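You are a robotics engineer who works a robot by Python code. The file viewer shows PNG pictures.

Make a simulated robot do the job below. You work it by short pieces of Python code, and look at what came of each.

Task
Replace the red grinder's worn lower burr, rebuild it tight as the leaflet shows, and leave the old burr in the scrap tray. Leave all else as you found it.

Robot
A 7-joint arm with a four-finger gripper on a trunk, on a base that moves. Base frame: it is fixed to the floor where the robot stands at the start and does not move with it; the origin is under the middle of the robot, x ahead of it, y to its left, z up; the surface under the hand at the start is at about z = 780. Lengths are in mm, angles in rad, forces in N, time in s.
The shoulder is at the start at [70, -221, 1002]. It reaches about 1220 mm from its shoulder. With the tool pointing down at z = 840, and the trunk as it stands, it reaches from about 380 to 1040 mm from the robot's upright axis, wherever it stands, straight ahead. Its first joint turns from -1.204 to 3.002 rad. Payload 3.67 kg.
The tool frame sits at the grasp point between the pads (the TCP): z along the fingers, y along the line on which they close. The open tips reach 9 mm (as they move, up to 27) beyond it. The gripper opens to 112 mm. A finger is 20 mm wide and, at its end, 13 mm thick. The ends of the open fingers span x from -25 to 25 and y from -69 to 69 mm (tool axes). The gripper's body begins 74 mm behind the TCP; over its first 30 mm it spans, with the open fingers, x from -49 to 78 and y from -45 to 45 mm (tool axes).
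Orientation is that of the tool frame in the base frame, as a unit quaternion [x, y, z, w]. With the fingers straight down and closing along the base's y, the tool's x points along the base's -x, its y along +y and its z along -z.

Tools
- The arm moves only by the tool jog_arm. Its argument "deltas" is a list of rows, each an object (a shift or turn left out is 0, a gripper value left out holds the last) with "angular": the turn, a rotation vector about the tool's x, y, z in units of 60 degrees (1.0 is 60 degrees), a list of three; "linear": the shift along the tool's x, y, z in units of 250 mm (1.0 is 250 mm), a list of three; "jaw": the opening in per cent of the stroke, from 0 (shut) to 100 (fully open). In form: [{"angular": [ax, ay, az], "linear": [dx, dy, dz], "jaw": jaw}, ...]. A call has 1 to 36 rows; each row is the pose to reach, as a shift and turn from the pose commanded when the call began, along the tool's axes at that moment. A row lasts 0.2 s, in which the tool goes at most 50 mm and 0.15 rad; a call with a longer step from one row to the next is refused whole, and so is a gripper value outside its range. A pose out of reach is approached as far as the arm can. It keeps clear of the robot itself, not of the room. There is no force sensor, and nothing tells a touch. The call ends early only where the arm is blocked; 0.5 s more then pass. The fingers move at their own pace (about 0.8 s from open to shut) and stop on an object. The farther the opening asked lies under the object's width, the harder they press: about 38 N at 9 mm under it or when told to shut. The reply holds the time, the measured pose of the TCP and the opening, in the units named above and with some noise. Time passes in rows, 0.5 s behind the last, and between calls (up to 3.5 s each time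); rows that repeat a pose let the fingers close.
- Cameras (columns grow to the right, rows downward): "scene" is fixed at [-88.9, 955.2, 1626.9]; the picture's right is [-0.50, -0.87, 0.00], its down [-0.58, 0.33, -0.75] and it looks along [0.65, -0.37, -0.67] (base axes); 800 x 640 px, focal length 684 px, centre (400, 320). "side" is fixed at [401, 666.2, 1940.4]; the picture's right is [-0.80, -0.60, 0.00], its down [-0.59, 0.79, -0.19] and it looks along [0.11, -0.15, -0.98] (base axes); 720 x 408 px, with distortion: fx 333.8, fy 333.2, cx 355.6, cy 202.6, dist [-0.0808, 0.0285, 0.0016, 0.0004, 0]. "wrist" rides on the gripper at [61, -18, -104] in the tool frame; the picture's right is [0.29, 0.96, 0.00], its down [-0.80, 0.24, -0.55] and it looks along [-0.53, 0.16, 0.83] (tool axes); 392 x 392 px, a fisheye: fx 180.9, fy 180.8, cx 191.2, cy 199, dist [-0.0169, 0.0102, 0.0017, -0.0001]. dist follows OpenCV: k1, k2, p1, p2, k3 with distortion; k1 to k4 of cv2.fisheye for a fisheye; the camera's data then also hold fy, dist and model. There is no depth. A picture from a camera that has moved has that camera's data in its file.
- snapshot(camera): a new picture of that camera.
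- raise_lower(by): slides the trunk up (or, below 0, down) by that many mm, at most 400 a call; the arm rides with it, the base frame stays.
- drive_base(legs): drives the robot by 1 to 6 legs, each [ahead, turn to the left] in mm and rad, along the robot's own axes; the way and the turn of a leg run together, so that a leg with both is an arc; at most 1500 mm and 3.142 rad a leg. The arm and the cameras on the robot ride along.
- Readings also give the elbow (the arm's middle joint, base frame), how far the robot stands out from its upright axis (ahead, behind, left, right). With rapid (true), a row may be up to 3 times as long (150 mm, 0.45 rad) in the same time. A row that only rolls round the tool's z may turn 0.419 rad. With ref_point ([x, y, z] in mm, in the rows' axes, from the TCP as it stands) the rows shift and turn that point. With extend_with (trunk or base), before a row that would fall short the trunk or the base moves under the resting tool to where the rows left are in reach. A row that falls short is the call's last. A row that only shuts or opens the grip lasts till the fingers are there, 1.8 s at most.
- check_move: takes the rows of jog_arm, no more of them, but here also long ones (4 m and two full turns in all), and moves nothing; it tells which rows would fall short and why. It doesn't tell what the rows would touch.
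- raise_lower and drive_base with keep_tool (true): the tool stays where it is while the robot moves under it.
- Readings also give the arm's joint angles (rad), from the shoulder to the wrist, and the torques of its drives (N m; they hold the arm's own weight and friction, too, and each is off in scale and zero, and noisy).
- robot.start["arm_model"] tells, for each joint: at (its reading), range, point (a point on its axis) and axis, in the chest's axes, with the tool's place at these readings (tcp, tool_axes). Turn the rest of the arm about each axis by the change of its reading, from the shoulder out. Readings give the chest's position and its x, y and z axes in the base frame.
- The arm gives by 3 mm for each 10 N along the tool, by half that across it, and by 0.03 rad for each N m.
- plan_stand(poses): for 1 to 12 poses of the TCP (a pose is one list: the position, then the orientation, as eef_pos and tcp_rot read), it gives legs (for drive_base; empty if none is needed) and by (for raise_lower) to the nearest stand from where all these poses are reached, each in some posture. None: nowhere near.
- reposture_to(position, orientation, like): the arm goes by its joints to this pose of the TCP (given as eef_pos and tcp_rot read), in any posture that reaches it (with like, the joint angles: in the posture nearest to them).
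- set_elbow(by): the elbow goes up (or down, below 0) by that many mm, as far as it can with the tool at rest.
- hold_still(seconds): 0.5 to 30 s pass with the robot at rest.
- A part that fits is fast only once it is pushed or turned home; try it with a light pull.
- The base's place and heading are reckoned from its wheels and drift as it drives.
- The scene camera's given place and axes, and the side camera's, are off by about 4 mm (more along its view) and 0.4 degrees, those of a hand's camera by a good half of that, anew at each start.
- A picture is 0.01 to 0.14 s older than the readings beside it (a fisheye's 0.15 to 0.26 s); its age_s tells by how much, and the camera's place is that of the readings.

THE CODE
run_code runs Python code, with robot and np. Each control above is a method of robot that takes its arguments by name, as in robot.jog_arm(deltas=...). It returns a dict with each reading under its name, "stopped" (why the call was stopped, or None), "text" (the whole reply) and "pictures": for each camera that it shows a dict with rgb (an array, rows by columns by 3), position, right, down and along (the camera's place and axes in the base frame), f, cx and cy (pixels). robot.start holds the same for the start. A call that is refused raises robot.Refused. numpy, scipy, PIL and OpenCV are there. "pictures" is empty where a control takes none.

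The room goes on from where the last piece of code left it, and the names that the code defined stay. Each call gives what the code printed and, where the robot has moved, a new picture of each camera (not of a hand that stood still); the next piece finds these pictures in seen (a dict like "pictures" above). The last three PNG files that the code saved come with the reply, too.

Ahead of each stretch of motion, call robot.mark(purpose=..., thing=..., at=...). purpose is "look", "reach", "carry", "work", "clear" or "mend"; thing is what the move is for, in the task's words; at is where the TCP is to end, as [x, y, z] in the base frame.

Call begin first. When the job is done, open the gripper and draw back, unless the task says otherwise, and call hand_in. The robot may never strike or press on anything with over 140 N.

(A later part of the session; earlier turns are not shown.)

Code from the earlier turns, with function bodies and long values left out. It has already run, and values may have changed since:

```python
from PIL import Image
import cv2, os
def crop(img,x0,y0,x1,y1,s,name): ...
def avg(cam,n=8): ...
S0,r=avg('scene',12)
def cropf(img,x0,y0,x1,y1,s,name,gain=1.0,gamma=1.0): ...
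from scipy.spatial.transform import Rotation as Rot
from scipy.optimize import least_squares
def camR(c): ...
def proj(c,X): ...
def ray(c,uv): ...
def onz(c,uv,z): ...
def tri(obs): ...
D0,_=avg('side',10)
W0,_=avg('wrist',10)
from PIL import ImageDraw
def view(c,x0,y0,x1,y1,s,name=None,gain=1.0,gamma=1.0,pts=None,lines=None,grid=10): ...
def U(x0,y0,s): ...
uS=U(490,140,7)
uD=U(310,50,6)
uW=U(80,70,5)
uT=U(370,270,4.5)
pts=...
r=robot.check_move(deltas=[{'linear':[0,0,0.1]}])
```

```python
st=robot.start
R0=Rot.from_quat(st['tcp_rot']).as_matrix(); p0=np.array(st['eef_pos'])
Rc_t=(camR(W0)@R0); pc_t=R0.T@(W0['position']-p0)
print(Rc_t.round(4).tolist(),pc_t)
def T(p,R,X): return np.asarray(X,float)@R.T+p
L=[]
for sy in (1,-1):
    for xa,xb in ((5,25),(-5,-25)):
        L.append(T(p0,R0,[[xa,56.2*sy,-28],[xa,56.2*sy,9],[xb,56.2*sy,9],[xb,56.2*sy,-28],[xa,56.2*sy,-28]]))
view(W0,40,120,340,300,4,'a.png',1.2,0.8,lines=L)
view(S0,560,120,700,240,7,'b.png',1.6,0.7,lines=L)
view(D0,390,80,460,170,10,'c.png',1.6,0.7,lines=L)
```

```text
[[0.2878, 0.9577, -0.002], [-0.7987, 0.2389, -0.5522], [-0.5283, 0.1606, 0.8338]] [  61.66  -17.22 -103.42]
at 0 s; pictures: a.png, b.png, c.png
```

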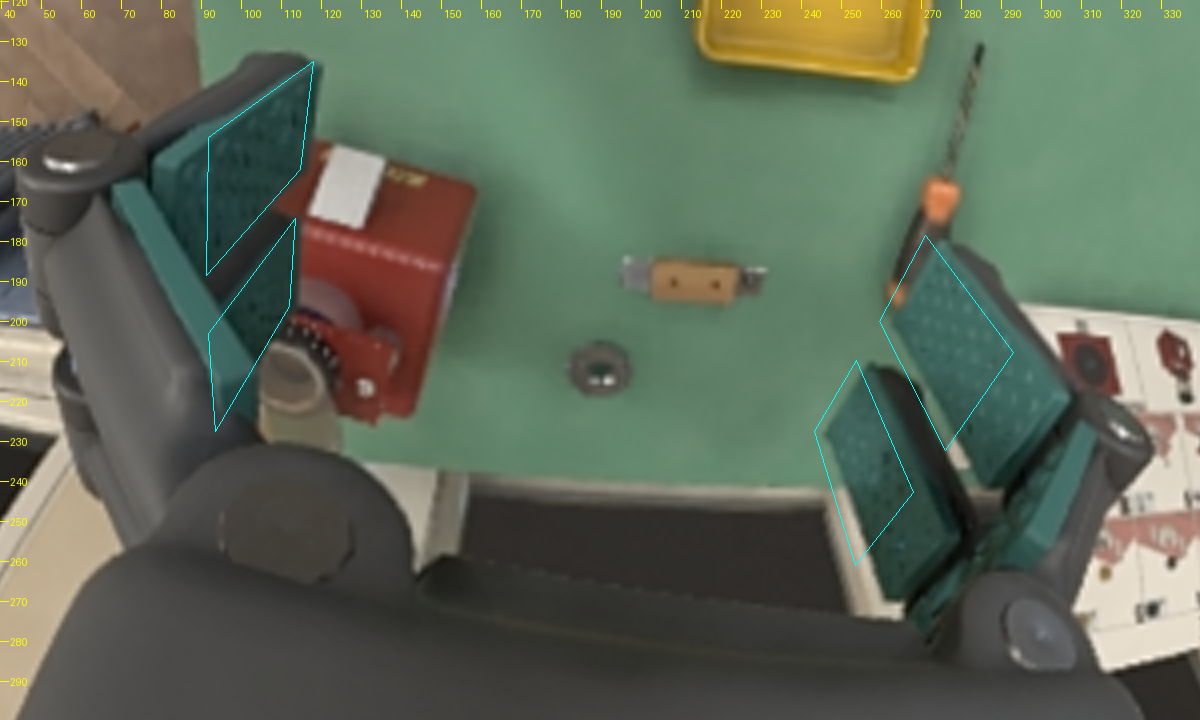

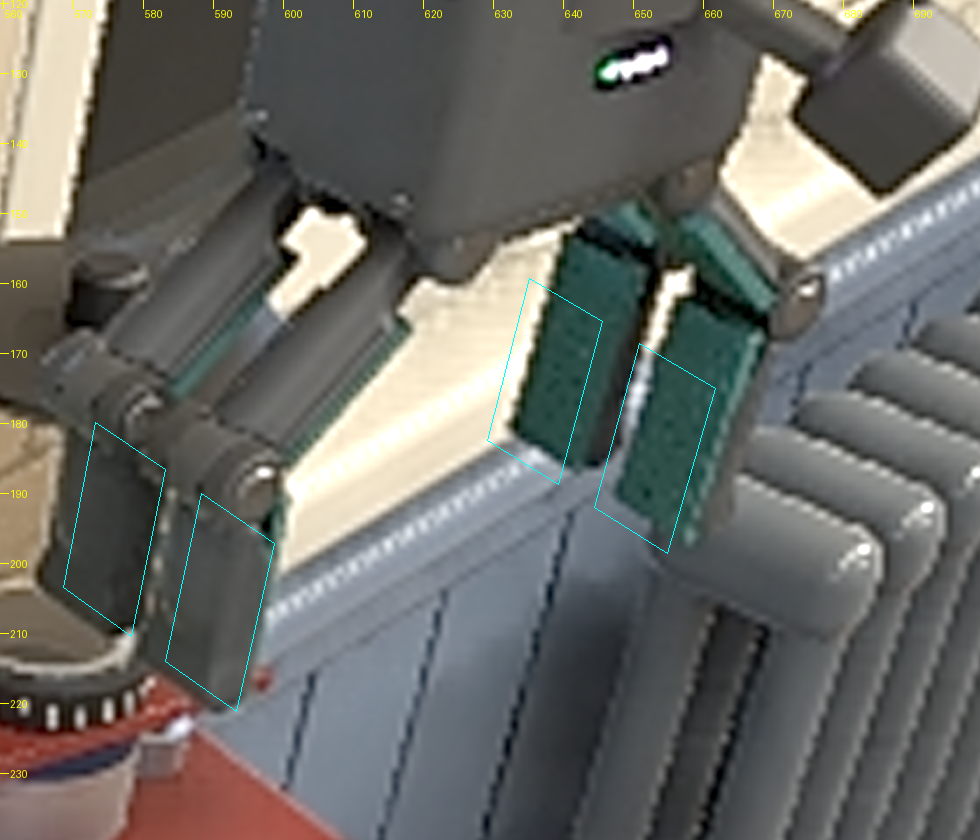

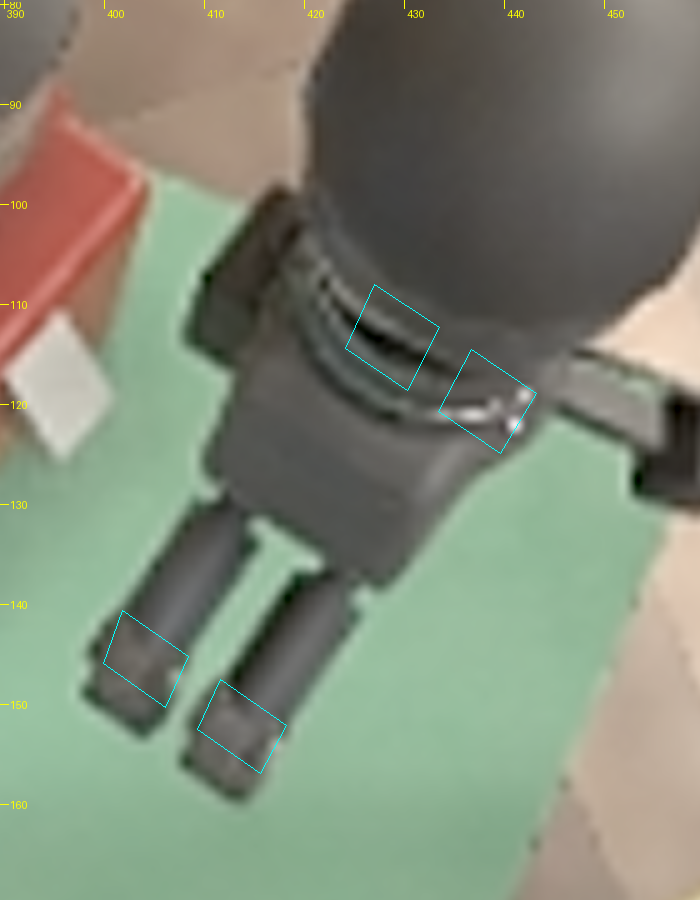

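```python
from scipy.spatial.transform import Slerp
RD=np.diag([-1.,1,-1])
def Rz(a): return Rot.from_rotvec([0,0,a]).as_matrix()
def Rdown(yawdeg): return Rz(np.radians(yawdeg))@RD
class G: pass
G.p=np.array([469.0,293.5,1127.0]); G.R=RD.copy(); G.jaw=100.0; G.log=[]; G.last=robot.start
STROKE=112.4
def rows_from(poses):
    rows=[]
    for p,R,j in poses:
        rows.append({'linear':(G.R.T@(np.asarray(p)-G.p)/250).tolist(),
                     'angular':(Rot.from_matrix(G.R.T@R).as_rotvec()/(np.pi/3)).tolist(),
                     'jaw':float(np.clip(j,0,100))})
    return rows
def meas(r):
    return np.array(r['eef_pos']),Rot.from_quat(r['tcp_rot']).as_matrix()
def report(r):
    p,R=meas(r); e=Rot.from_matrix(R@G.R.T).as_rotvec()
    print('t',r['time_s'],'stop',r['stopped'],'cmd',G.p,'err',p-G.p,'rot(mrad)',(e*1000).round(0),'w',r['gripper_width'],'\n  q',r['joint angles'],'tq',r['joint torques'],'chest',r['chest position'])
def send(poses,quiet=False,**kw):
    r=None
    for i in range(0,len(poses),36):
        ch=poses[i:i+36]
        r=robot.jog_arm(deltas=rows_from(ch),**kw)
        G.p,G.R,G.jaw=np.array(ch[-1][0],float),np.array(ch[-1][1]),ch[-1][2]
        G.last=r; G.log.append(dict(p=G.p.copy(),R=G.R.copy(),jaw=G.jaw,r=r))
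        if not quiet or r['stopped']: report(r)
        if r['stopped']:
            print('STOPPED:',r['text']); raise RuntimeError('stopped')
    return r
def path(wps,v=42,w=0.13,blend=30,a=16,vend=None):
    """wps: list of (p,R or None,jaw mm or None[,vmax]); smooth rows through them, corners rounded"""
    Ps=[G.p.copy()];Rs=[G.R.copy()];Js=[G.jaw];Vs=[]
    for wp in wps:
        Ps.append(np.array(wp[0],float) if wp[0] is not None else Ps[-1]); Rs.append(wp[1] if wp[1] is not None else Rs[-1])
        Js.append(wp[2]/STROKE*100 if wp[2] is not None else Js[-1]); Vs.append(wp[3] if len(wp)>3 else v)
    Ls=[max(np.linalg.norm(Ps[i+1]-Ps[i]),Rot.from_matrix(Rs[i].T@Rs[i+1]).magnitude()*v/w,1e-3) for i in range(len(wps))]
    S=np.r_[0,np.cumsum(Ls)]; Ps=np.array(Ps)
    sl=Slerp(S,Rot.from_matrix(np.array(Rs)))
    def pos(s):
        for k in range(1,len(S)-1):
            b=min(blend,Ls[k-1]/2,Ls[k]/2)
            if abs(s-S[k])<b:
                t=(s-S[k]+b)/(2*b); A=Ps[k]+(Ps[k-1]-Ps[k])*b/Ls[k-1]; B=Ps[k]+(Ps[k+1]-Ps[k])*b/Ls[k]
                return (1-t)**2*A+2*t*(1-t)*Ps[k]+t*t*B
        return np.array([np.interp(s,S,Ps[:,i]) for i in range(3)])
    n=600; ss=np.linspace(0,S[-1],n); ds=ss[1]
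    vm=np.array([Vs[min(np.searchsorted(S,s,side='right')-1,len(Vs)-1)] for s in ss],float)
    vm[0]=min(vm[0],3); vm[-1]=min(vm[-1],2)
    for i in range(1,n): vm[i]=min(vm[i],np.sqrt(vm[i-1]**2+2*a*ds))
    for i in range(n-2,-1,-1): vm[i]=min(vm[i],np.sqrt(vm[i+1]**2+2*a*ds))
    tt=np.r_[0,np.cumsum(2*ds/(vm[1:]+vm[:-1]))]; N=max(1,int(np.ceil(tt[-1])))
    out=[]
    for k in range(1,N+1):
        s=min(np.interp(tt[-1]*k/N,tt,ss),S[-1])
        out.append((pos(s),sl(s).as_matrix(),float(np.interp(s,S,Js))))
    return out
def go(wps,**kw): return send(path(wps,**kw))
def grip(mm,n=1):
    return send([(G.p,G.R,mm/STROKE*100)]*n)
VIEWS={}
def shot(name,cams=('wrist','scene'),n=4):
    d={}
    for c in cams:
        q,_=avg(c,n); q.pop('all'); d[c]=q
    d['p']=G.p.copy(); d['R']=G.R.copy(); d['r']=G.last; VIEWS[name]=d
    return d
VIEWS['start']=dict(wrist=W0,scene=S0,side=D0,p=G.p.copy(),R=G.R.copy(),r=robot.start)
robot.mark(purpose='reach',thing='hopper lid',at=[667,177,1108])
r=go([([667,177,1108],Rdown(-2),50)])
print(r['text'])
V=shot('lid0',('wrist','scene','side'))
view(V['wrist'],80,100,300,300,5,'a.png',1.2,0.7)
view(V['scene'],490,110,630,320,6,'b.png',1.3,0.7)
```

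```text
t 2.5 stop None cmd [ 667.  177. 1108.] err [ 0.3 -2.  -0.8] rot(mrad) [ 2.  2. -1.] w 50.2 
  q [2.054, 0.178, 1.595, 1.48, 2.04, 1.714, -1.765] tq [50.33, 3.91, 16.46, -4.96, -0.05, -0.02, 0.12] chest [-1.0, -1.3, 1000.9]
time_s: 2.5
eef_pos: [667.3, 175.0, 1107.2]
tcp_rot: [0.018, 1.0, 0.001, -0.001]
gripper_width: 50.2
joint angles: [2.054, 0.178, 1.595, 1.48, 2.04, 1.714, -1.765]
joint torques: [50.33, 3.91, 16.46, -4.96, -0.05, -0.02, 0.12]
elbow: [530.2, -278.9, 1242.4]
joints allow a turn about the tool's z of: [5.236, -1.222]
trunk travel left (down, up): [-450.0, 390.0]
robot x, y, heading: [0.2, -4.8, -0.001]
stands out: [719.0, 280.0, 300.0, 351.0]
chest position: [-1.0, -1.3, 1000.9]
chest axes: [[1.0, -0.0001, -0.0002], [0.0001, 1.0, 0.0001], [0.0002, -0.0001, 1.0]]
at 2 s; pictures: scene, wrist, side, a.png, b.png
```

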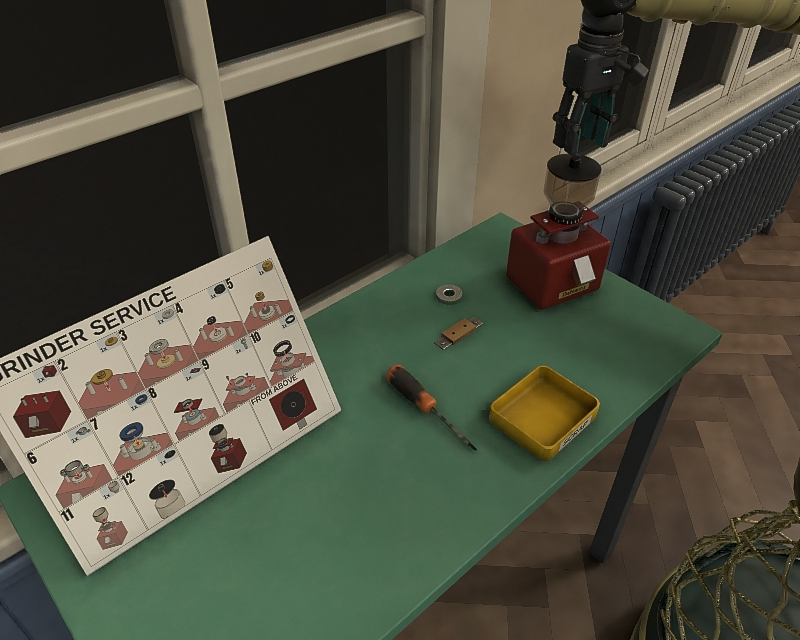

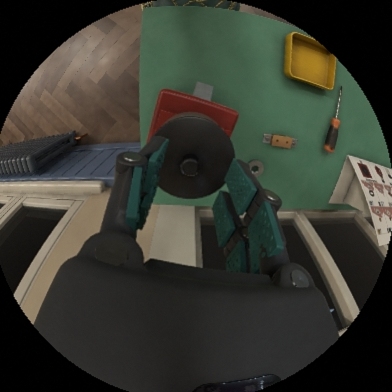

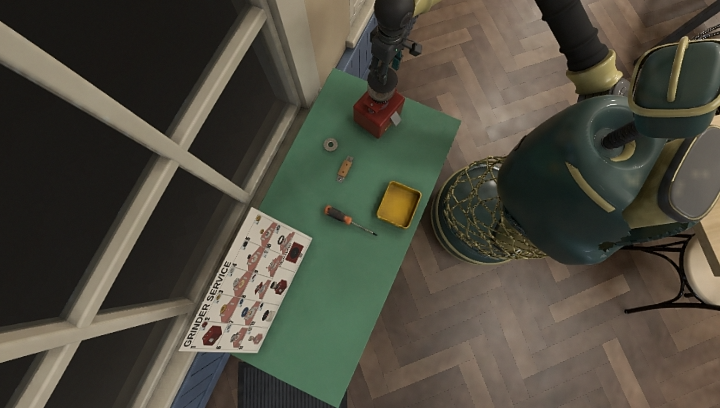

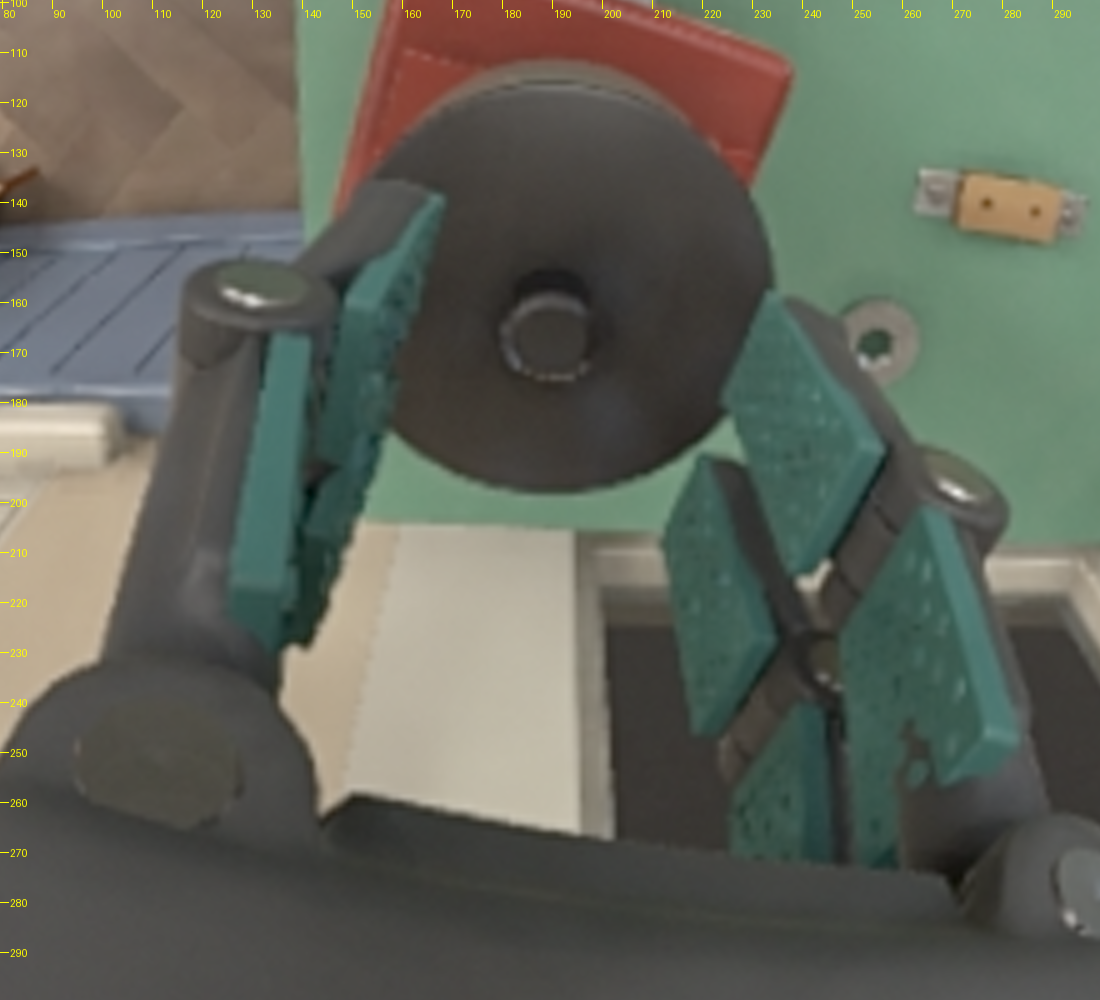

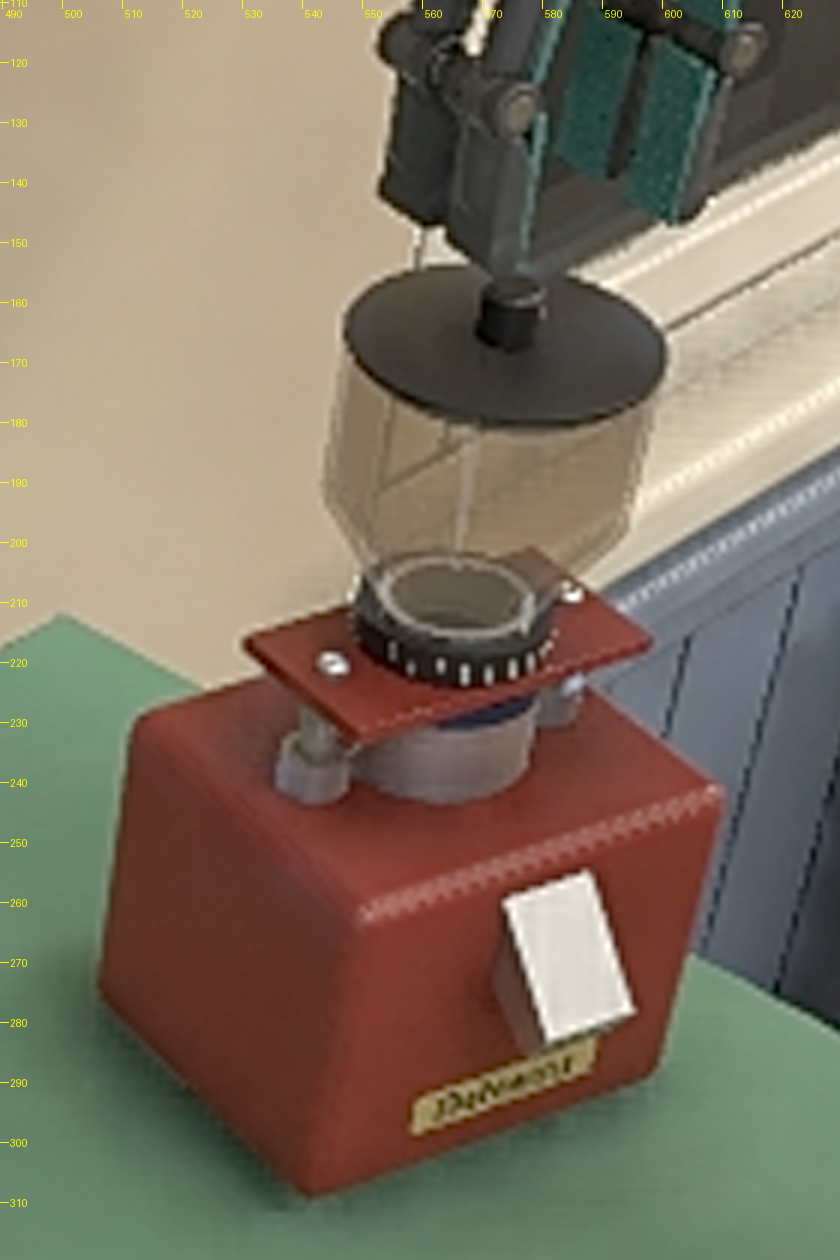

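```python
PC=np.array([61.,-18,-104])
def toolpose(c):
    R=camR(c).T@Rc_t
    u,_,vt=np.linalg.svd(R); R=u@vt
    return np.asarray(c['position'])-R@PC,R
for k in VIEWS:
    v=VIEWS[k]; p,R=meas(v['r']); c=v['wrist']
    print(k,R.T@(c['position']-p),(camR(c)@R).round(4).tolist(), toolpose(c)[0]-v['p'],Rot.from_matrix(toolpose(c)[1]@v['R'].T).as_rotvec()*1000)
from scipy.ndimage import map_coordinates, gaussian_filter
def circ(c0,r,a0=0,a1=360,n=73):
    t=np.radians(np.linspace(a0,a1,n)); return np.asarray(c0,float)+np.stack([r*np.cos(t),r*np.sin(t),0*t],1)
def edges(c,curve,rng=3,minc=6,sign=None):
    """subpixel edge points near the projected curve"""
    uv=proj(c,curve); tg=np.gradient(uv,axis=0); tg/=np.linalg.norm(tg,axis=1,keepdims=True); nm=np.stack([tg[:,1],-tg[:,0]],1)
    s=np.arange(-rng-1,rng+1.01,0.1); out=[]; img=np.asarray(c['rgb'],np.float32)
    for q,n_,t_ in zip(uv,nm,tg):
        pr=0
        for o in (-0.7,0,0.7):
            xy=q+s[:,None]*n_+o*t_
            pr=pr+np.stack([map_coordinates(img[max(int(q[1])-12,0):int(q[1])+13,max(int(q[0])-12,0):int(q[0])+13,k],[xy[:,1]-max(int(q[1])-12,0),xy[:,0]-max(int(q[0])-12,0)],order=3,mode='nearest') for k in range(3)],1)/3
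        g=np.linalg.norm(np.gradient(gaussian_filter(pr,(4,0)),axis=0),axis=1)*10
        i=10+np.argmax(g[10:-10])
        if g[i]>minc and 10<i<len(s)-11: out.append(q+s[i]*n_)
    return np.array(out).reshape(-1,2)
def circ_res(c,uv,cen,r):
    X=onz(c,uv,cen[2]); d=X[:,:2]-cen[:2]; dn=np.linalg.norm(d,axis=1)
    Xc=np.c_[cen[:2]+d/dn[:,None]*r,np.full(len(d),cen[2])]
    a=proj(c,Xc); tg=proj(c,Xc+0.01*np.c_[-d[:,1],d[:,0],0*dn]/dn[:,None])-a; tg/=np.linalg.norm(tg,axis=1,keepdims=True)
    e=uv-a; return e[:,0]*tg[:,1]-e[:,1]*tg[:,0]
def fitcirc(obs,x0,fix=()):
    x0=np.array(x0,float); fr=[i for i in range(4) if i not in fix]
    def f(y):
        x=x0.copy(); x[fr]=y
        return np.concatenate([circ_res(c,uv,x[:3],x[3]) for c,uv in obs])
    s=least_squares(f,x0[fr],loss='soft_l1',f_scale=0.3); x=x0.copy(); x[fr]=s.x
    return x,np.sqrt(np.mean(s.fun**2))
V=VIEWS['lid0']
uw=U(80,100,5); us=U(490,110,6)
ew=np.array([uw(*q) for q in [(560,85),(450,104),(680,122),(750,200),(773,280),(720,420),(640,478),(550,493),(460,475),(400,435)]])
es=np.array([us(*q) for q in [(343,330),(400,275),(470,264),(600,285),(668,360)]])
x,e=fitcirc([(V['wrist'],ew),(V['scene'],es)],[667,177,1045,44]); print(x,e)
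print(tri([(V['wrist'],uw(547,337)),(V['scene'],us(515,291))]))
L=[circ(x[:3],x[3])]
view(V['wrist'],120,100,260,220,7,'a.png',1.2,0.7,lines=L)
view(V['scene'],520,140,620,240,8,'b.png',1.3,0.7,lines=L)
```

```text
start [  61.66  -17.22 -103.42] [[0.2878, 0.9577, -0.002], [-0.7987, 0.2389, -0.5522], [-0.5283, 0.1606, 0.8338]] [-0.16  0.48  0.02] [-0. -2. -2.]
lid0 [  61.14  -16.6  -102.81] [[0.2893, 0.9573, -0.0016], [-0.7972, 0.24, -0.5539], [-0.5298, 0.1616, 0.8326]] [ 0.39 -0.48 -1.86] [ 2.21 -0.08  0.47]
[ 668.63  176.18 1044.64   43.86] 0.6147665625217703
(array([ 668.14,  175.13, 1059.69]), [array([-0.3 , -1.09]), array([-0.54, -0.35])])
at 2 s; pictures: a.png, b.png
```

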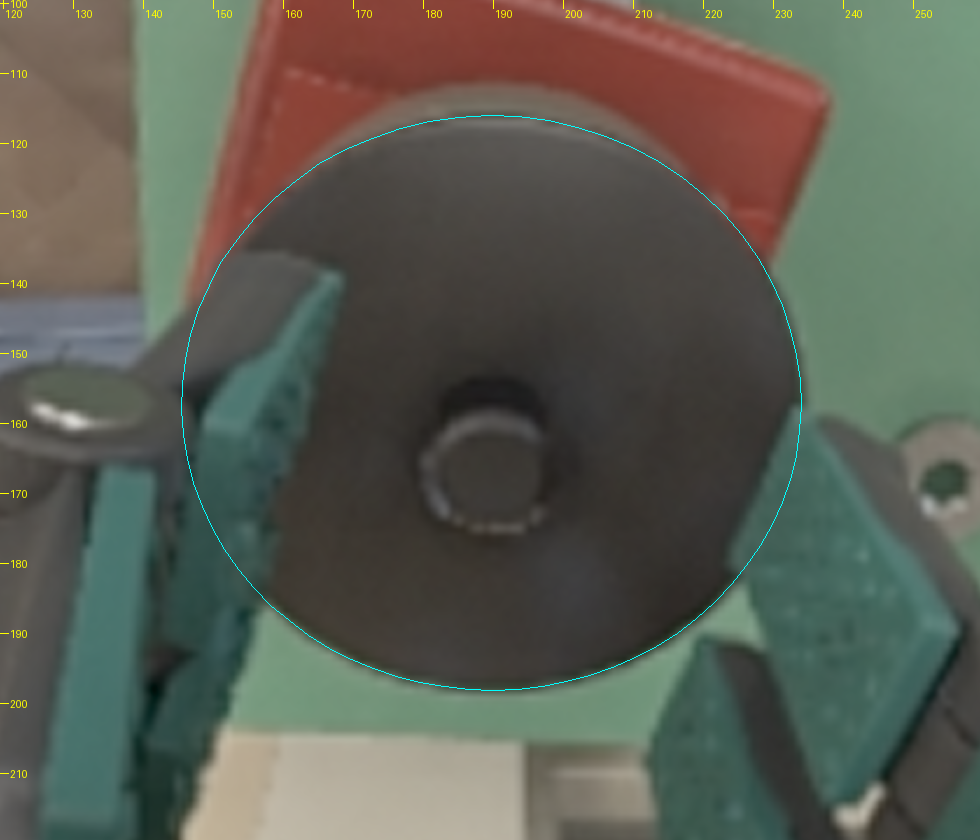

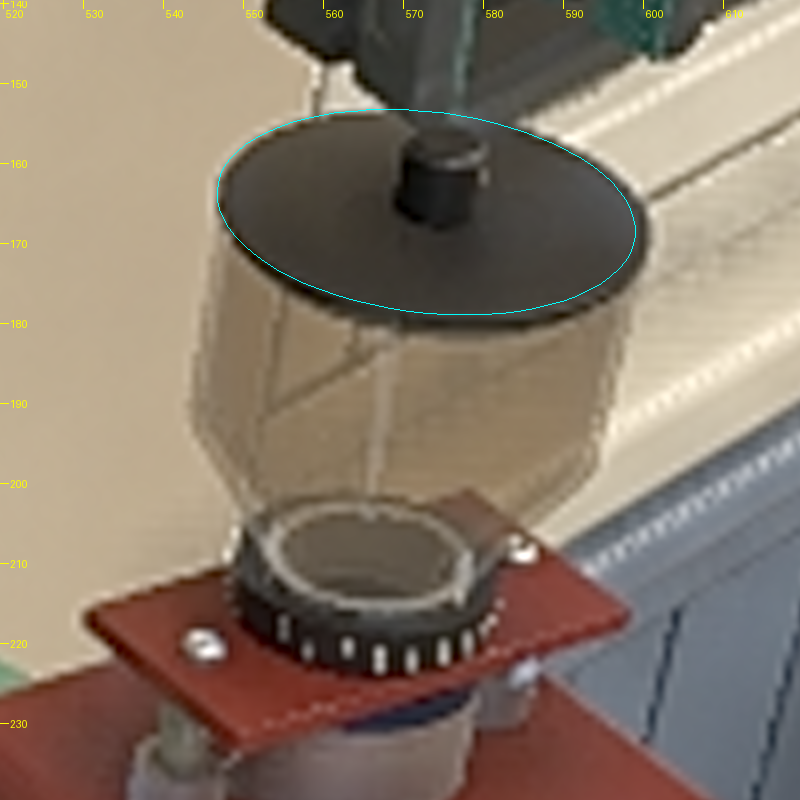

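```python
view(VIEWS['lid0']['wrist'],240,20,370,180,7,'a.png',1.2,0.8)
view(VIEWS['lid0']['wrist'],135,70,255,150,8,'b.png',1.2,0.8)
view(VIEWS['lid0']['side'],340,50,470,150,8,'c.png',1.2,0.8)
```

```text
at 2 s; pictures: a.png, b.png, c.png
```

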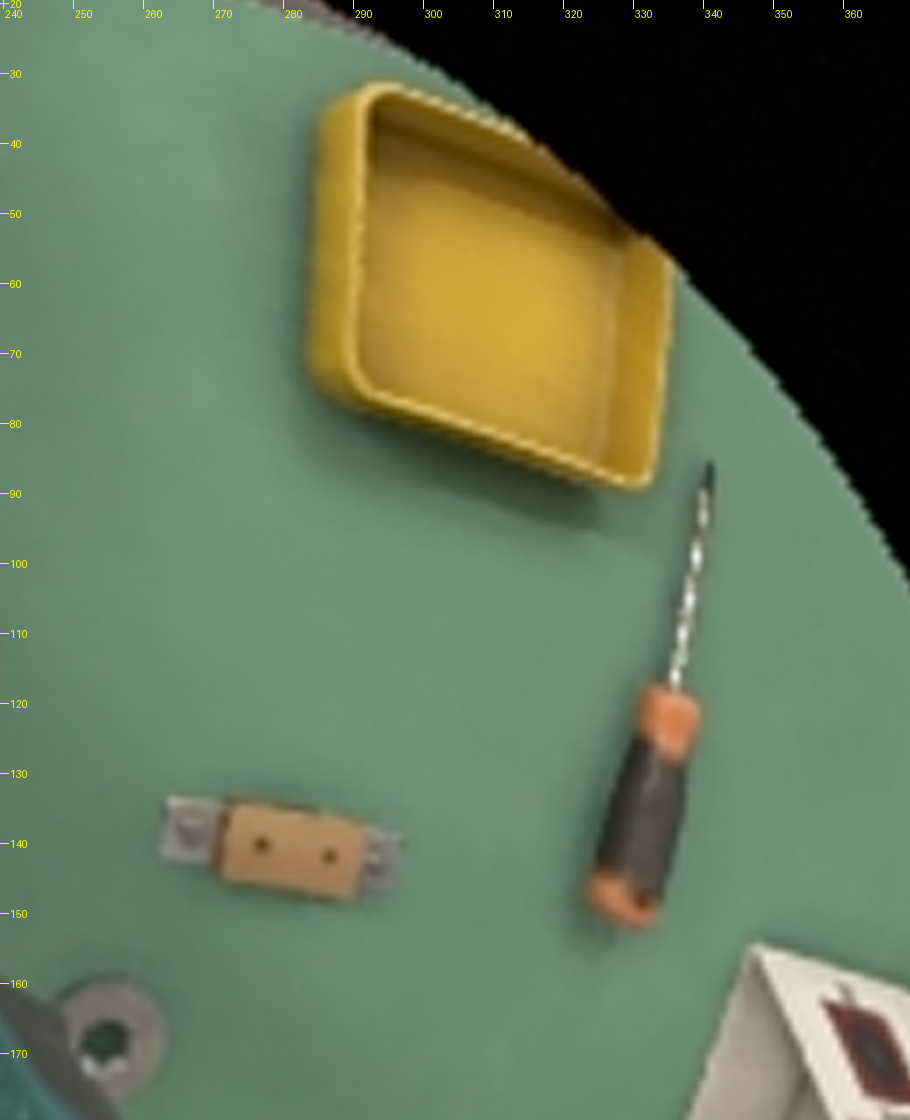

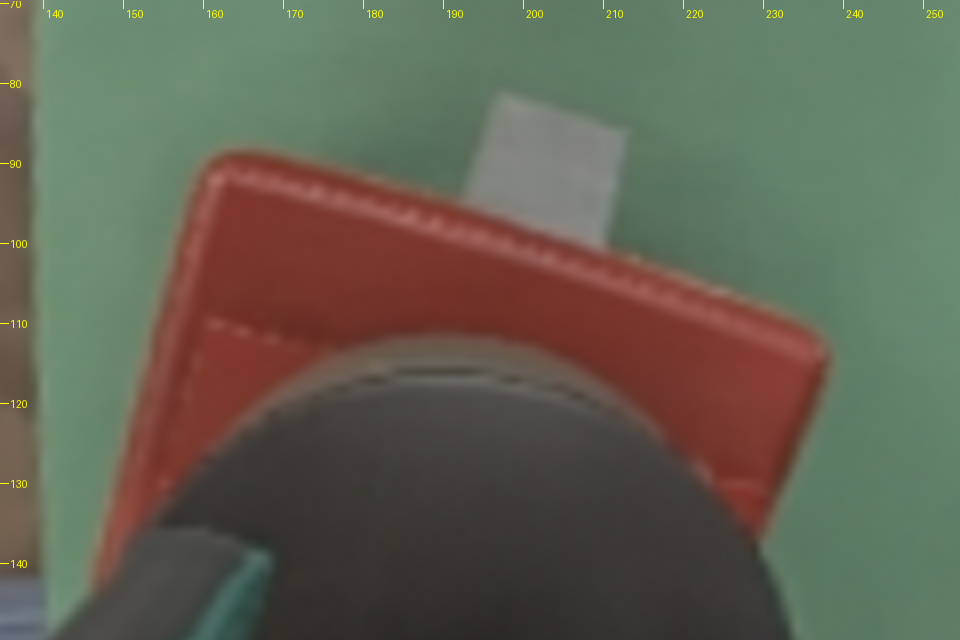

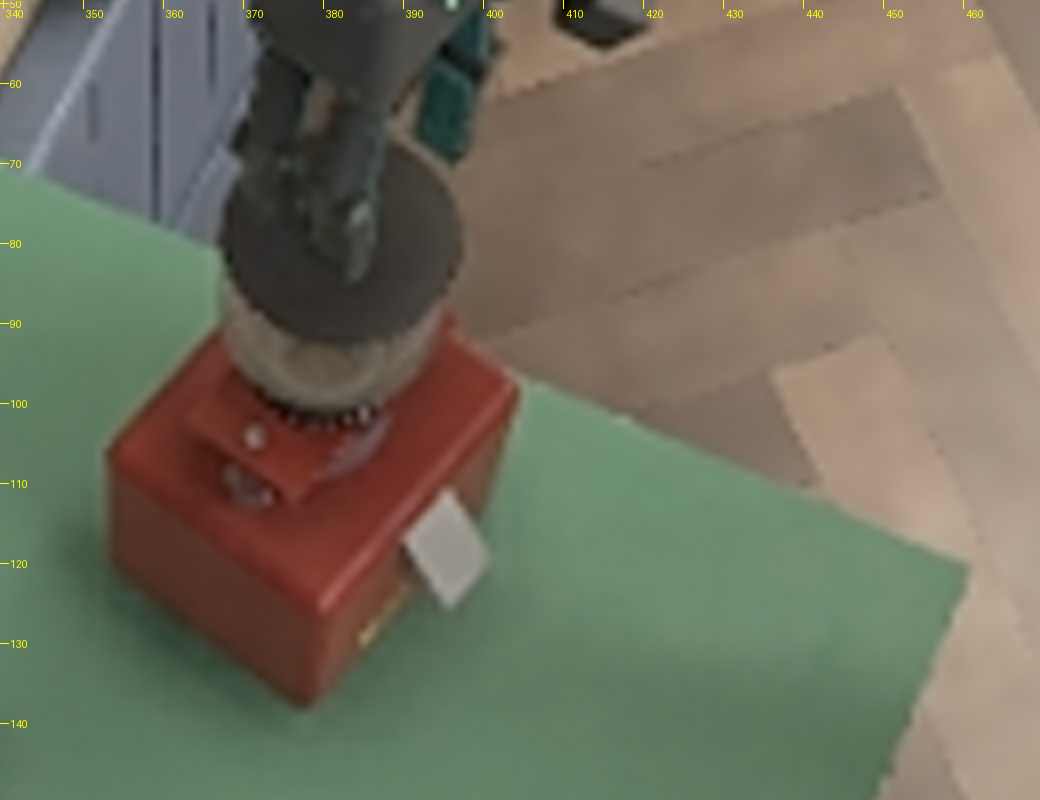

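```python
OBS={}   # point name -> list of (view,cam,uv,sigma)
def ob(name,view_,cam,uv,sg=0.4): OBS.setdefault(name,{})[(view_,cam)]=(np.array(uv,float),sg)
for k,o in pts.items():
    if k in('baseFL','neck','plateA','plateB'): continue
    for c,uv in o:
        ob(k,'start','scene' if c is S0 else 'side' if c is D0 else 'wrist',uv,0.6 if k in('burr','knobtop','tip','tabcornerNear') else 0.4)
ua=U(240,20,7); ub=U(135,70,8); uc=U(340,50,8)
ob('h1','lid0','wrist',ua(262,845),.3); ob('h2','lid0','wrist',ua(329,856),.3); ob('tip','lid0','wrist',ua(711,461),.6)
ob('spoutBR','lid0','wrist',ub(499,91)); ob('spoutBL','lid0','wrist',ub(628,129))
ob('tabcornerNear','lid0','side',uc(971,566))
OBS['knobtop'].pop(('start','scene')); ob('knobtop','lid0','scene',us(514,292),.5); ob('knobtop','lid0','wrist',uw(547,337),.5)
# pad corners, fixed in the tool: (view,cam,uv,x,side,width)
u1=U(0,0,3); u2=U(560,120,7)
PADS=[('start','wrist',uW(203,330),25,-1,112.4),('start','wrist',uW(981,551),25,1,112.4),('start','wrist',uW(914,648),5,1,112.4),('start','wrist',uW(888,704),-5,1,112.4),('start','wrist',uW(833,795),-25,1,112.4),
('start','scene',u2(512,428),-25,-1,112.4),('start','scene',u2(617,497),5,-1,112.4),('start','scene',u2(686,543),25,-1,112.4),
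('lid0','wrist',uw(444,199),25,-1,50.2),('lid0','wrist',uw(768,291),25,1,50.2),('lid0','wrist',uw(723,402),5,1,50.2),('lid0','wrist',uw(700,455),-5,1,50.2),('lid0','wrist',uw(661,537),-25,1,50.2),
('lid0','scene',us(556,157),-25,-1,50.2),('lid0','scene',us(625,195),5,-1,50.2),('lid0','scene',us(672,222),25,-1,50.2)]
CAL={'scene':np.zeros(6),'side':np.zeros(6),'wrist':np.zeros(6)}
def fixcam(c,name,cal=None,dv=None):
    cal=CAL if cal is None else cal
    x=cal[name]; q=dict(c); Rm=camR(c)
    pos=np.asarray(c['position'],float)+x[:3]@Rm
    Rn=Rot.from_rotvec(x[3:]*1e-3).as_matrix().T@Rm
    if dv is not None:
        pos=pos+dv[:3]; Rn=Rn@Rot.from_rotvec(dv[3:]*1e-3).as_matrix().T
    q['position']=pos; q['right'],q['down'],q['along']=Rn
    return q
PTS={}; DV={}; TIPZ={}
def BA(verbose=True):
    names=[k for k in OBS if len(OBS[k])>1]
    vs=sorted({v for k in names for (v,c) in OBS[k] if c=='wrist'}|{p[0] for p in PADS})
    ws=sorted({p[5] for p in PADS})
    X0=[PTS[k] if k in PTS else tri([(VIEWS[v][c],o[0]) for (v,c),o in OBS[k].items()])[0] for k in names]
    x0=np.r_[CAL['scene'],CAL['side'],CAL['wrist'],np.zeros(6*len(vs)),np.ravel(X0),[20.]*len(ws),[0.]*len(ws)]
    def unpack(x):
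        cal={'scene':x[:6],'side':x[6:12],'wrist':x[12:18]}; i=18
        dv={v:x[i+6*j:i+6*j+6] for j,v in enumerate(vs)}; i+=6*len(vs)
        X={k:x[i+3*j:i+3*j+3] for j,k in enumerate(names)}; i+=3*len(names)
        return cal,dv,X,dict(zip(ws,x[i:i+len(ws)])),dict(zip(ws,x[i+len(ws):]))
    def f(x,lab=None):
        cal,dv,X,tz,dw=unpack(x); res=[cal['scene']/[3,3,6,5,5,5],cal['side']/[3,3,6,5,5,5],cal['wrist']/[2,2,3,3,3,3]]
        for v in vs: res.append(dv[v]/[.4,.4,.4,1,1,1])
        cs={}
        def C(v,c):
            if (v,c) not in cs: cs[v,c]=fixcam(VIEWS[v][c],c,cal,dv[v] if c=='wrist' else None)
            return cs[v,c]
        for k in names:
            for (v,c),(uv,sg) in OBS[k].items():
                e=proj(C(v,c),X[k])[0]-uv; res.append(e/sg)
                if lab is not None and np.abs(e/sg).max()>1.5: lab.append((k,v,c,e.round(2)))
        for v,c,uv,px,sd,w in PADS:
            cw=fixcam(VIEWS[v]['wrist'],'wrist',{'wrist':np.zeros(6)},dv[v]); p,R=toolpose(cw)
            e=proj(C(v,c),T(p,R,[px,sd*(w+dw[w])/2,tz[w]]))[0]-uv; res.append(e/0.7)
            if lab is not None and np.abs(e).max()>1: lab.append(('pad',v,c,px,sd,e.round(2)))
        res.append(np.array(list(dw.values()))/1.5)
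        if 112.4 in tz: res.append([(tz[112.4]-8.7)/0.7])
        return np.concatenate(res)
    s=least_squares(f,x0,loss='soft_l1',f_scale=1.5)
    cal,dv,X,tz,dw=unpack(s.x); sd=unpack(np.sqrt(np.diag(np.linalg.inv(s.jac.T@s.jac))))
    CAL.update(cal); DV.update(dv); PTS.update(X); TIPZ.update(tz)
    if verbose:
        for k in cal: print(k,cal[k],'+-',sd[0][k])
        for k in names: print(k,X[k],'+-',sd[2][k])
        print('tipz',{k:round(float(v),2) for k,v in tz.items()},'dw',{k:round(float(v),2) for k,v in dw.items()})
        lab=[]; f(s.x,lab); [print('  ',l) for l in lab]
def C(v,c='wrist'): return fixcam(VIEWS[v][c],c,None,DV.get(v) if c=='wrist' else None)
BA()
print(fitcirc([(C('lid0'),ew),(C('lid0','scene'),es)],[667,177,1045,44]))
```

```text
scene [-2.4   0.1   1.04 -3.98 -0.54 -3.96] +- [2.6  2.47 3.67 2.31 2.24 2.65]
side [ 0.06 -0.14 -1.31 -0.97 -1.26  0.04] +- [2.55 2.65 3.82 2.39 2.39 2.89]
wrist [-1.45 -1.31  0.9  -1.97  0.68 -0.05] +- [0.42 0.6  1.1  2.64 2.47 1.99]
screw1 [672.74 219.64 940.93] +- [1.58 1.2  1.94]
knobtop [ 671.83  174.87 1052.16] +- [0.86 0.63 1.5 ]
spoutTL [609.78 195.01 884.83] +- [1.51 1.35 2.2 ]
spoutTR [608.71 163.57 885.96] +- [1.61 1.56 2.35]
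spoutBL [579.58 195.66 851.91] +- [1.08 0.9  1.75]
spoutBR [578.25 164.12 852.83] +- [1.09 0.94 1.8 ]
burr [741.21 370.29 786.42] +- [2.41 1.6  3.09]
h1 [646.75 397.39 788.34] +- [1.36 1.13 1.97]
h2 [640.18 426.71 788.29] +- [1.39 1.18 1.98]
tip [408.9  536.51 785.68] +- [1.58 1.53 2.3 ]
tabcornerFar [931.84 108.55 776.55] +- [3.49 2.95 4.  ]
tabcornerNear [409.48 -15.23 756.96] +- [1.76 2.98 3.84]
tipz {50.2: 25.57, 112.4: 8.58} dw {50.2: 0.65, 112.4: 0.63}
   ('tabcornerNear', 'start', 'scene', array([ 0.93, -0.11]))
   ('pad', 'start', 'wrist', 25, 1, array([-1.12, -0.32]))
   ('pad', 'start', 'wrist', 5, 1, array([0.41, 1.59]))
   ('pad', 'lid0', 'wrist', -25, 1, array([-0.39,  1.6 ]))
(array([ 671.25,  175.55, 1037.01,   45.51]), np.float64(0.269889804780071))
at 2 s; pictures: none, as the robot has not moved
```

```python
view(S0,690,315,740,365,14,'a.png',1.5,0.7,pts=[PTS['tabcornerNear']])
view(W0,65,55,115,105,14,'b.png',1.2,0.8)
view(S0,420,270,500,360,12,'c.png',1.5,0.7)
```

```text
at 2 s; pictures: a.png, b.png, c.png
```

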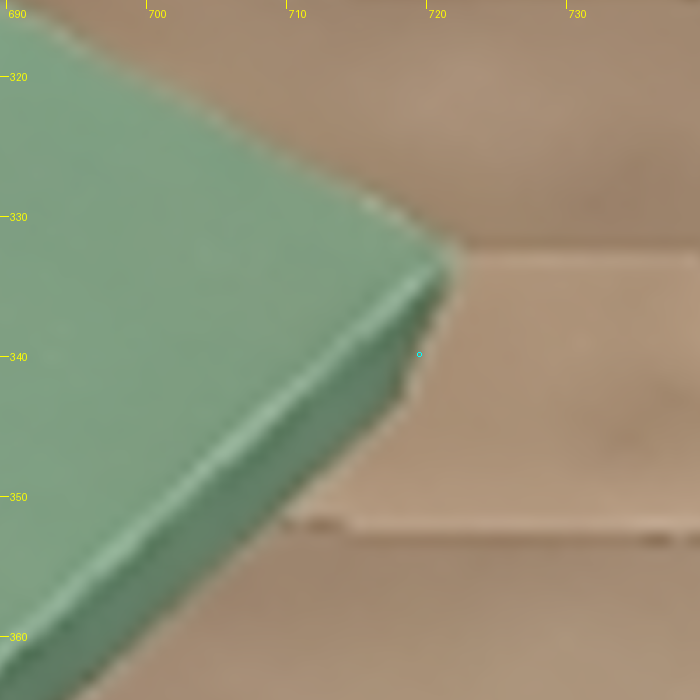

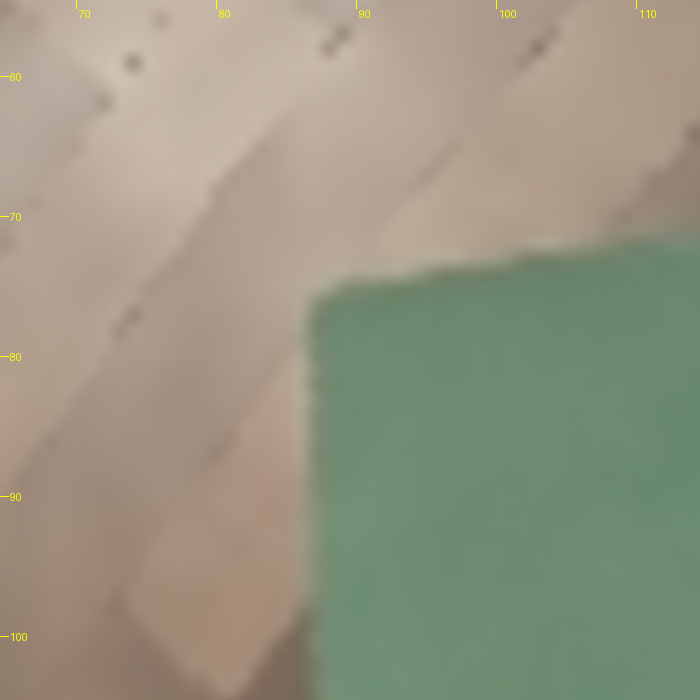

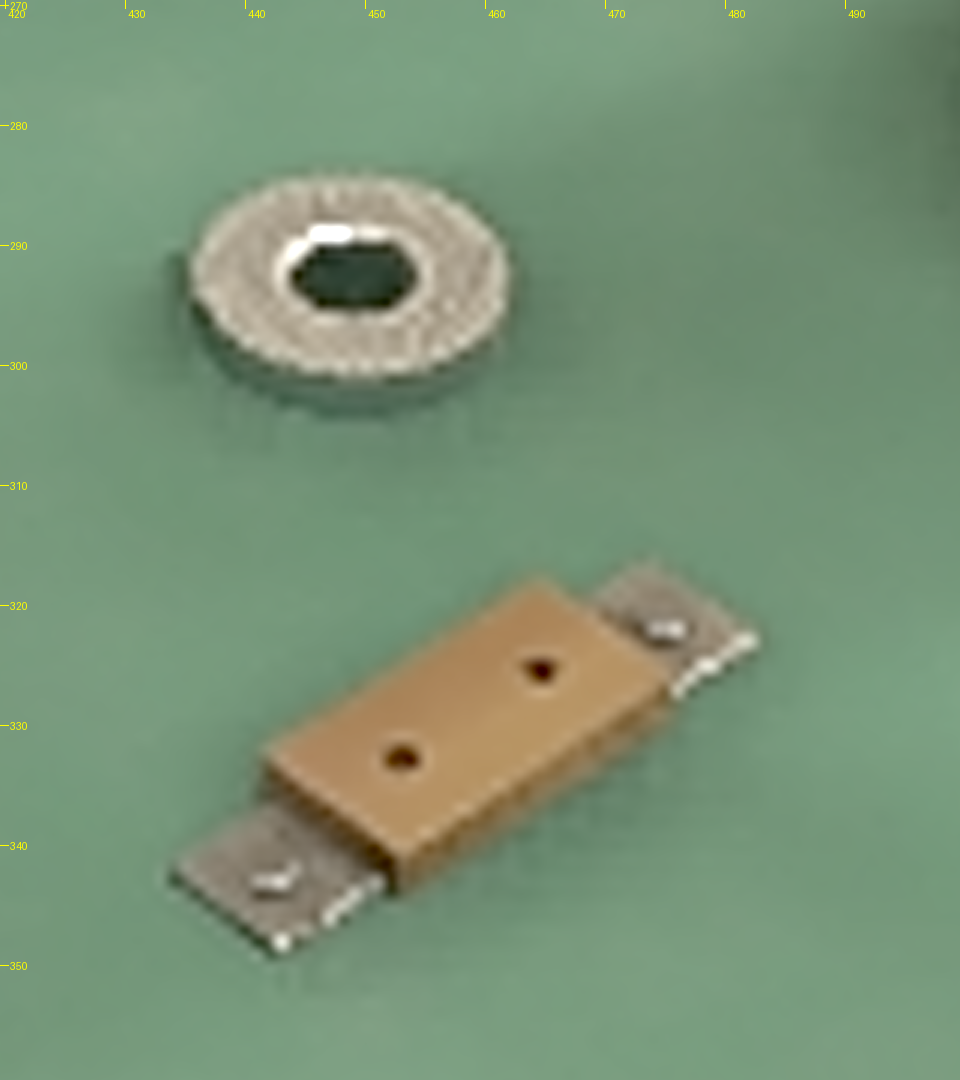

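```python
ob('tabcornerNear','start','scene',(722.6,332.6),.6); ob('tabcornerNear','start','wrist',(86.6,75.4),.5)
uc_=U(420,270,12)
ob('h1','start','scene',uc_(541,670),.25); ob('h2','start','scene',uc_(402,757),.25); ob('burr','start','scene',uc_(351,273),.4)
PTS.pop('tabcornerNear')
BA()
print(fitcirc([(C('lid0'),ew),(C('lid0','scene'),es)],[667,177,1045,44]))
```

```text
scene [-1.14 -0.09  2.7  -3.83 -1.19 -3.74] +- [2.38 2.46 3.68 2.31 2.12 2.61]
side [-0.88  0.26 -2.94 -0.75 -0.3   0.13] +- [2.59 2.66 3.85 2.39 2.41 2.83]
wrist [-1.46 -1.32  0.58 -2.25  0.56  0.05] +- [0.42 0.6  1.09 2.69 2.43 1.97]
screw1 [672.81 219.43 940.97] +- [1.58 1.18 1.93]
knobtop [ 671.81  174.82 1052.14] +- [0.86 0.62 1.49]
spoutTL [609.82 194.86 884.94] +- [1.51 1.33 2.2 ]
spoutTR [608.81 163.38 885.99] +- [1.61 1.54 2.34]
spoutBL [579.52 195.63 852.22] +- [1.09 0.9  1.76]
spoutBR [578.18 164.09 853.13] +- [1.08 0.93 1.79]
burr [740.99 370.13 787.08] +- [2.31 1.57 2.85]
h1 [646.67 397.29 788.75] +- [1.36 1.11 1.91]
h2 [640.19 426.48 789.33] +- [1.39 1.16 1.92]
tip [408.89 536.22 786.45] +- [1.59 1.52 2.29]
tabcornerFar [932.34 107.97 776.19] +- [3.51 2.94 4.  ]
tabcornerNear [407.25  -5.09 778.51] +- [1.48 2.59 3.5 ]
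tipz {50.2: 25.67, 112.4: 8.61} dw {50.2: 0.76, 112.4: 0.84}
   ('pad', 'start', 'wrist', 25, 1, array([-1.18, -0.3 ]))
   ('pad', 'start', 'wrist', 5, 1, array([0.38, 1.56]))
   ('pad', 'lid0', 'wrist', -25, 1, array([-0.35,  1.48]))
(array([ 671.25,  175.55, 1036.91,   45.59]), np.float64(0.2575417233501415))
at 2 s; pictures: none, as the robot has not moved
```

```python
robot.mark(purpose='reach',thing='hopper lid',at=[671.3,176,1068])
go([([671.2,176,1069],None,32)],v=25)
V=shot('lid1')
print(toolpose(V['wrist'])[0]-G.p)
L=[circ([671.5,175.3,1037],45.5),circ([671.5,175.3,1052],8),circ([671.5,175.3,1037],8)]
view(C('lid1'),110,90,280,240,6,'a.png',1.3,0.65,lines=L)
view(C('lid1','scene'),520,100,630,200,8,'b.png',1.3,0.7,lines=L)
```

```text
t 3.6 stop None cmd [ 671.2  176.  1069. ] err [-0.1 -1.4  0.1] rot(mrad) [ 2.  2. -1.] w 31.8 
  q [2.019, 0.188, 1.571, 1.52, 2.009, 1.674, -1.752] tq [51.71, 2.86, 17.23, -5.15, 0.01, 0.01, 0.03] chest [-0.9, -1.4, 1000.9]
[ 0.54 -1.98 -0.89]
at 4 s; pictures: scene, wrist, side, a.png, b.png
```

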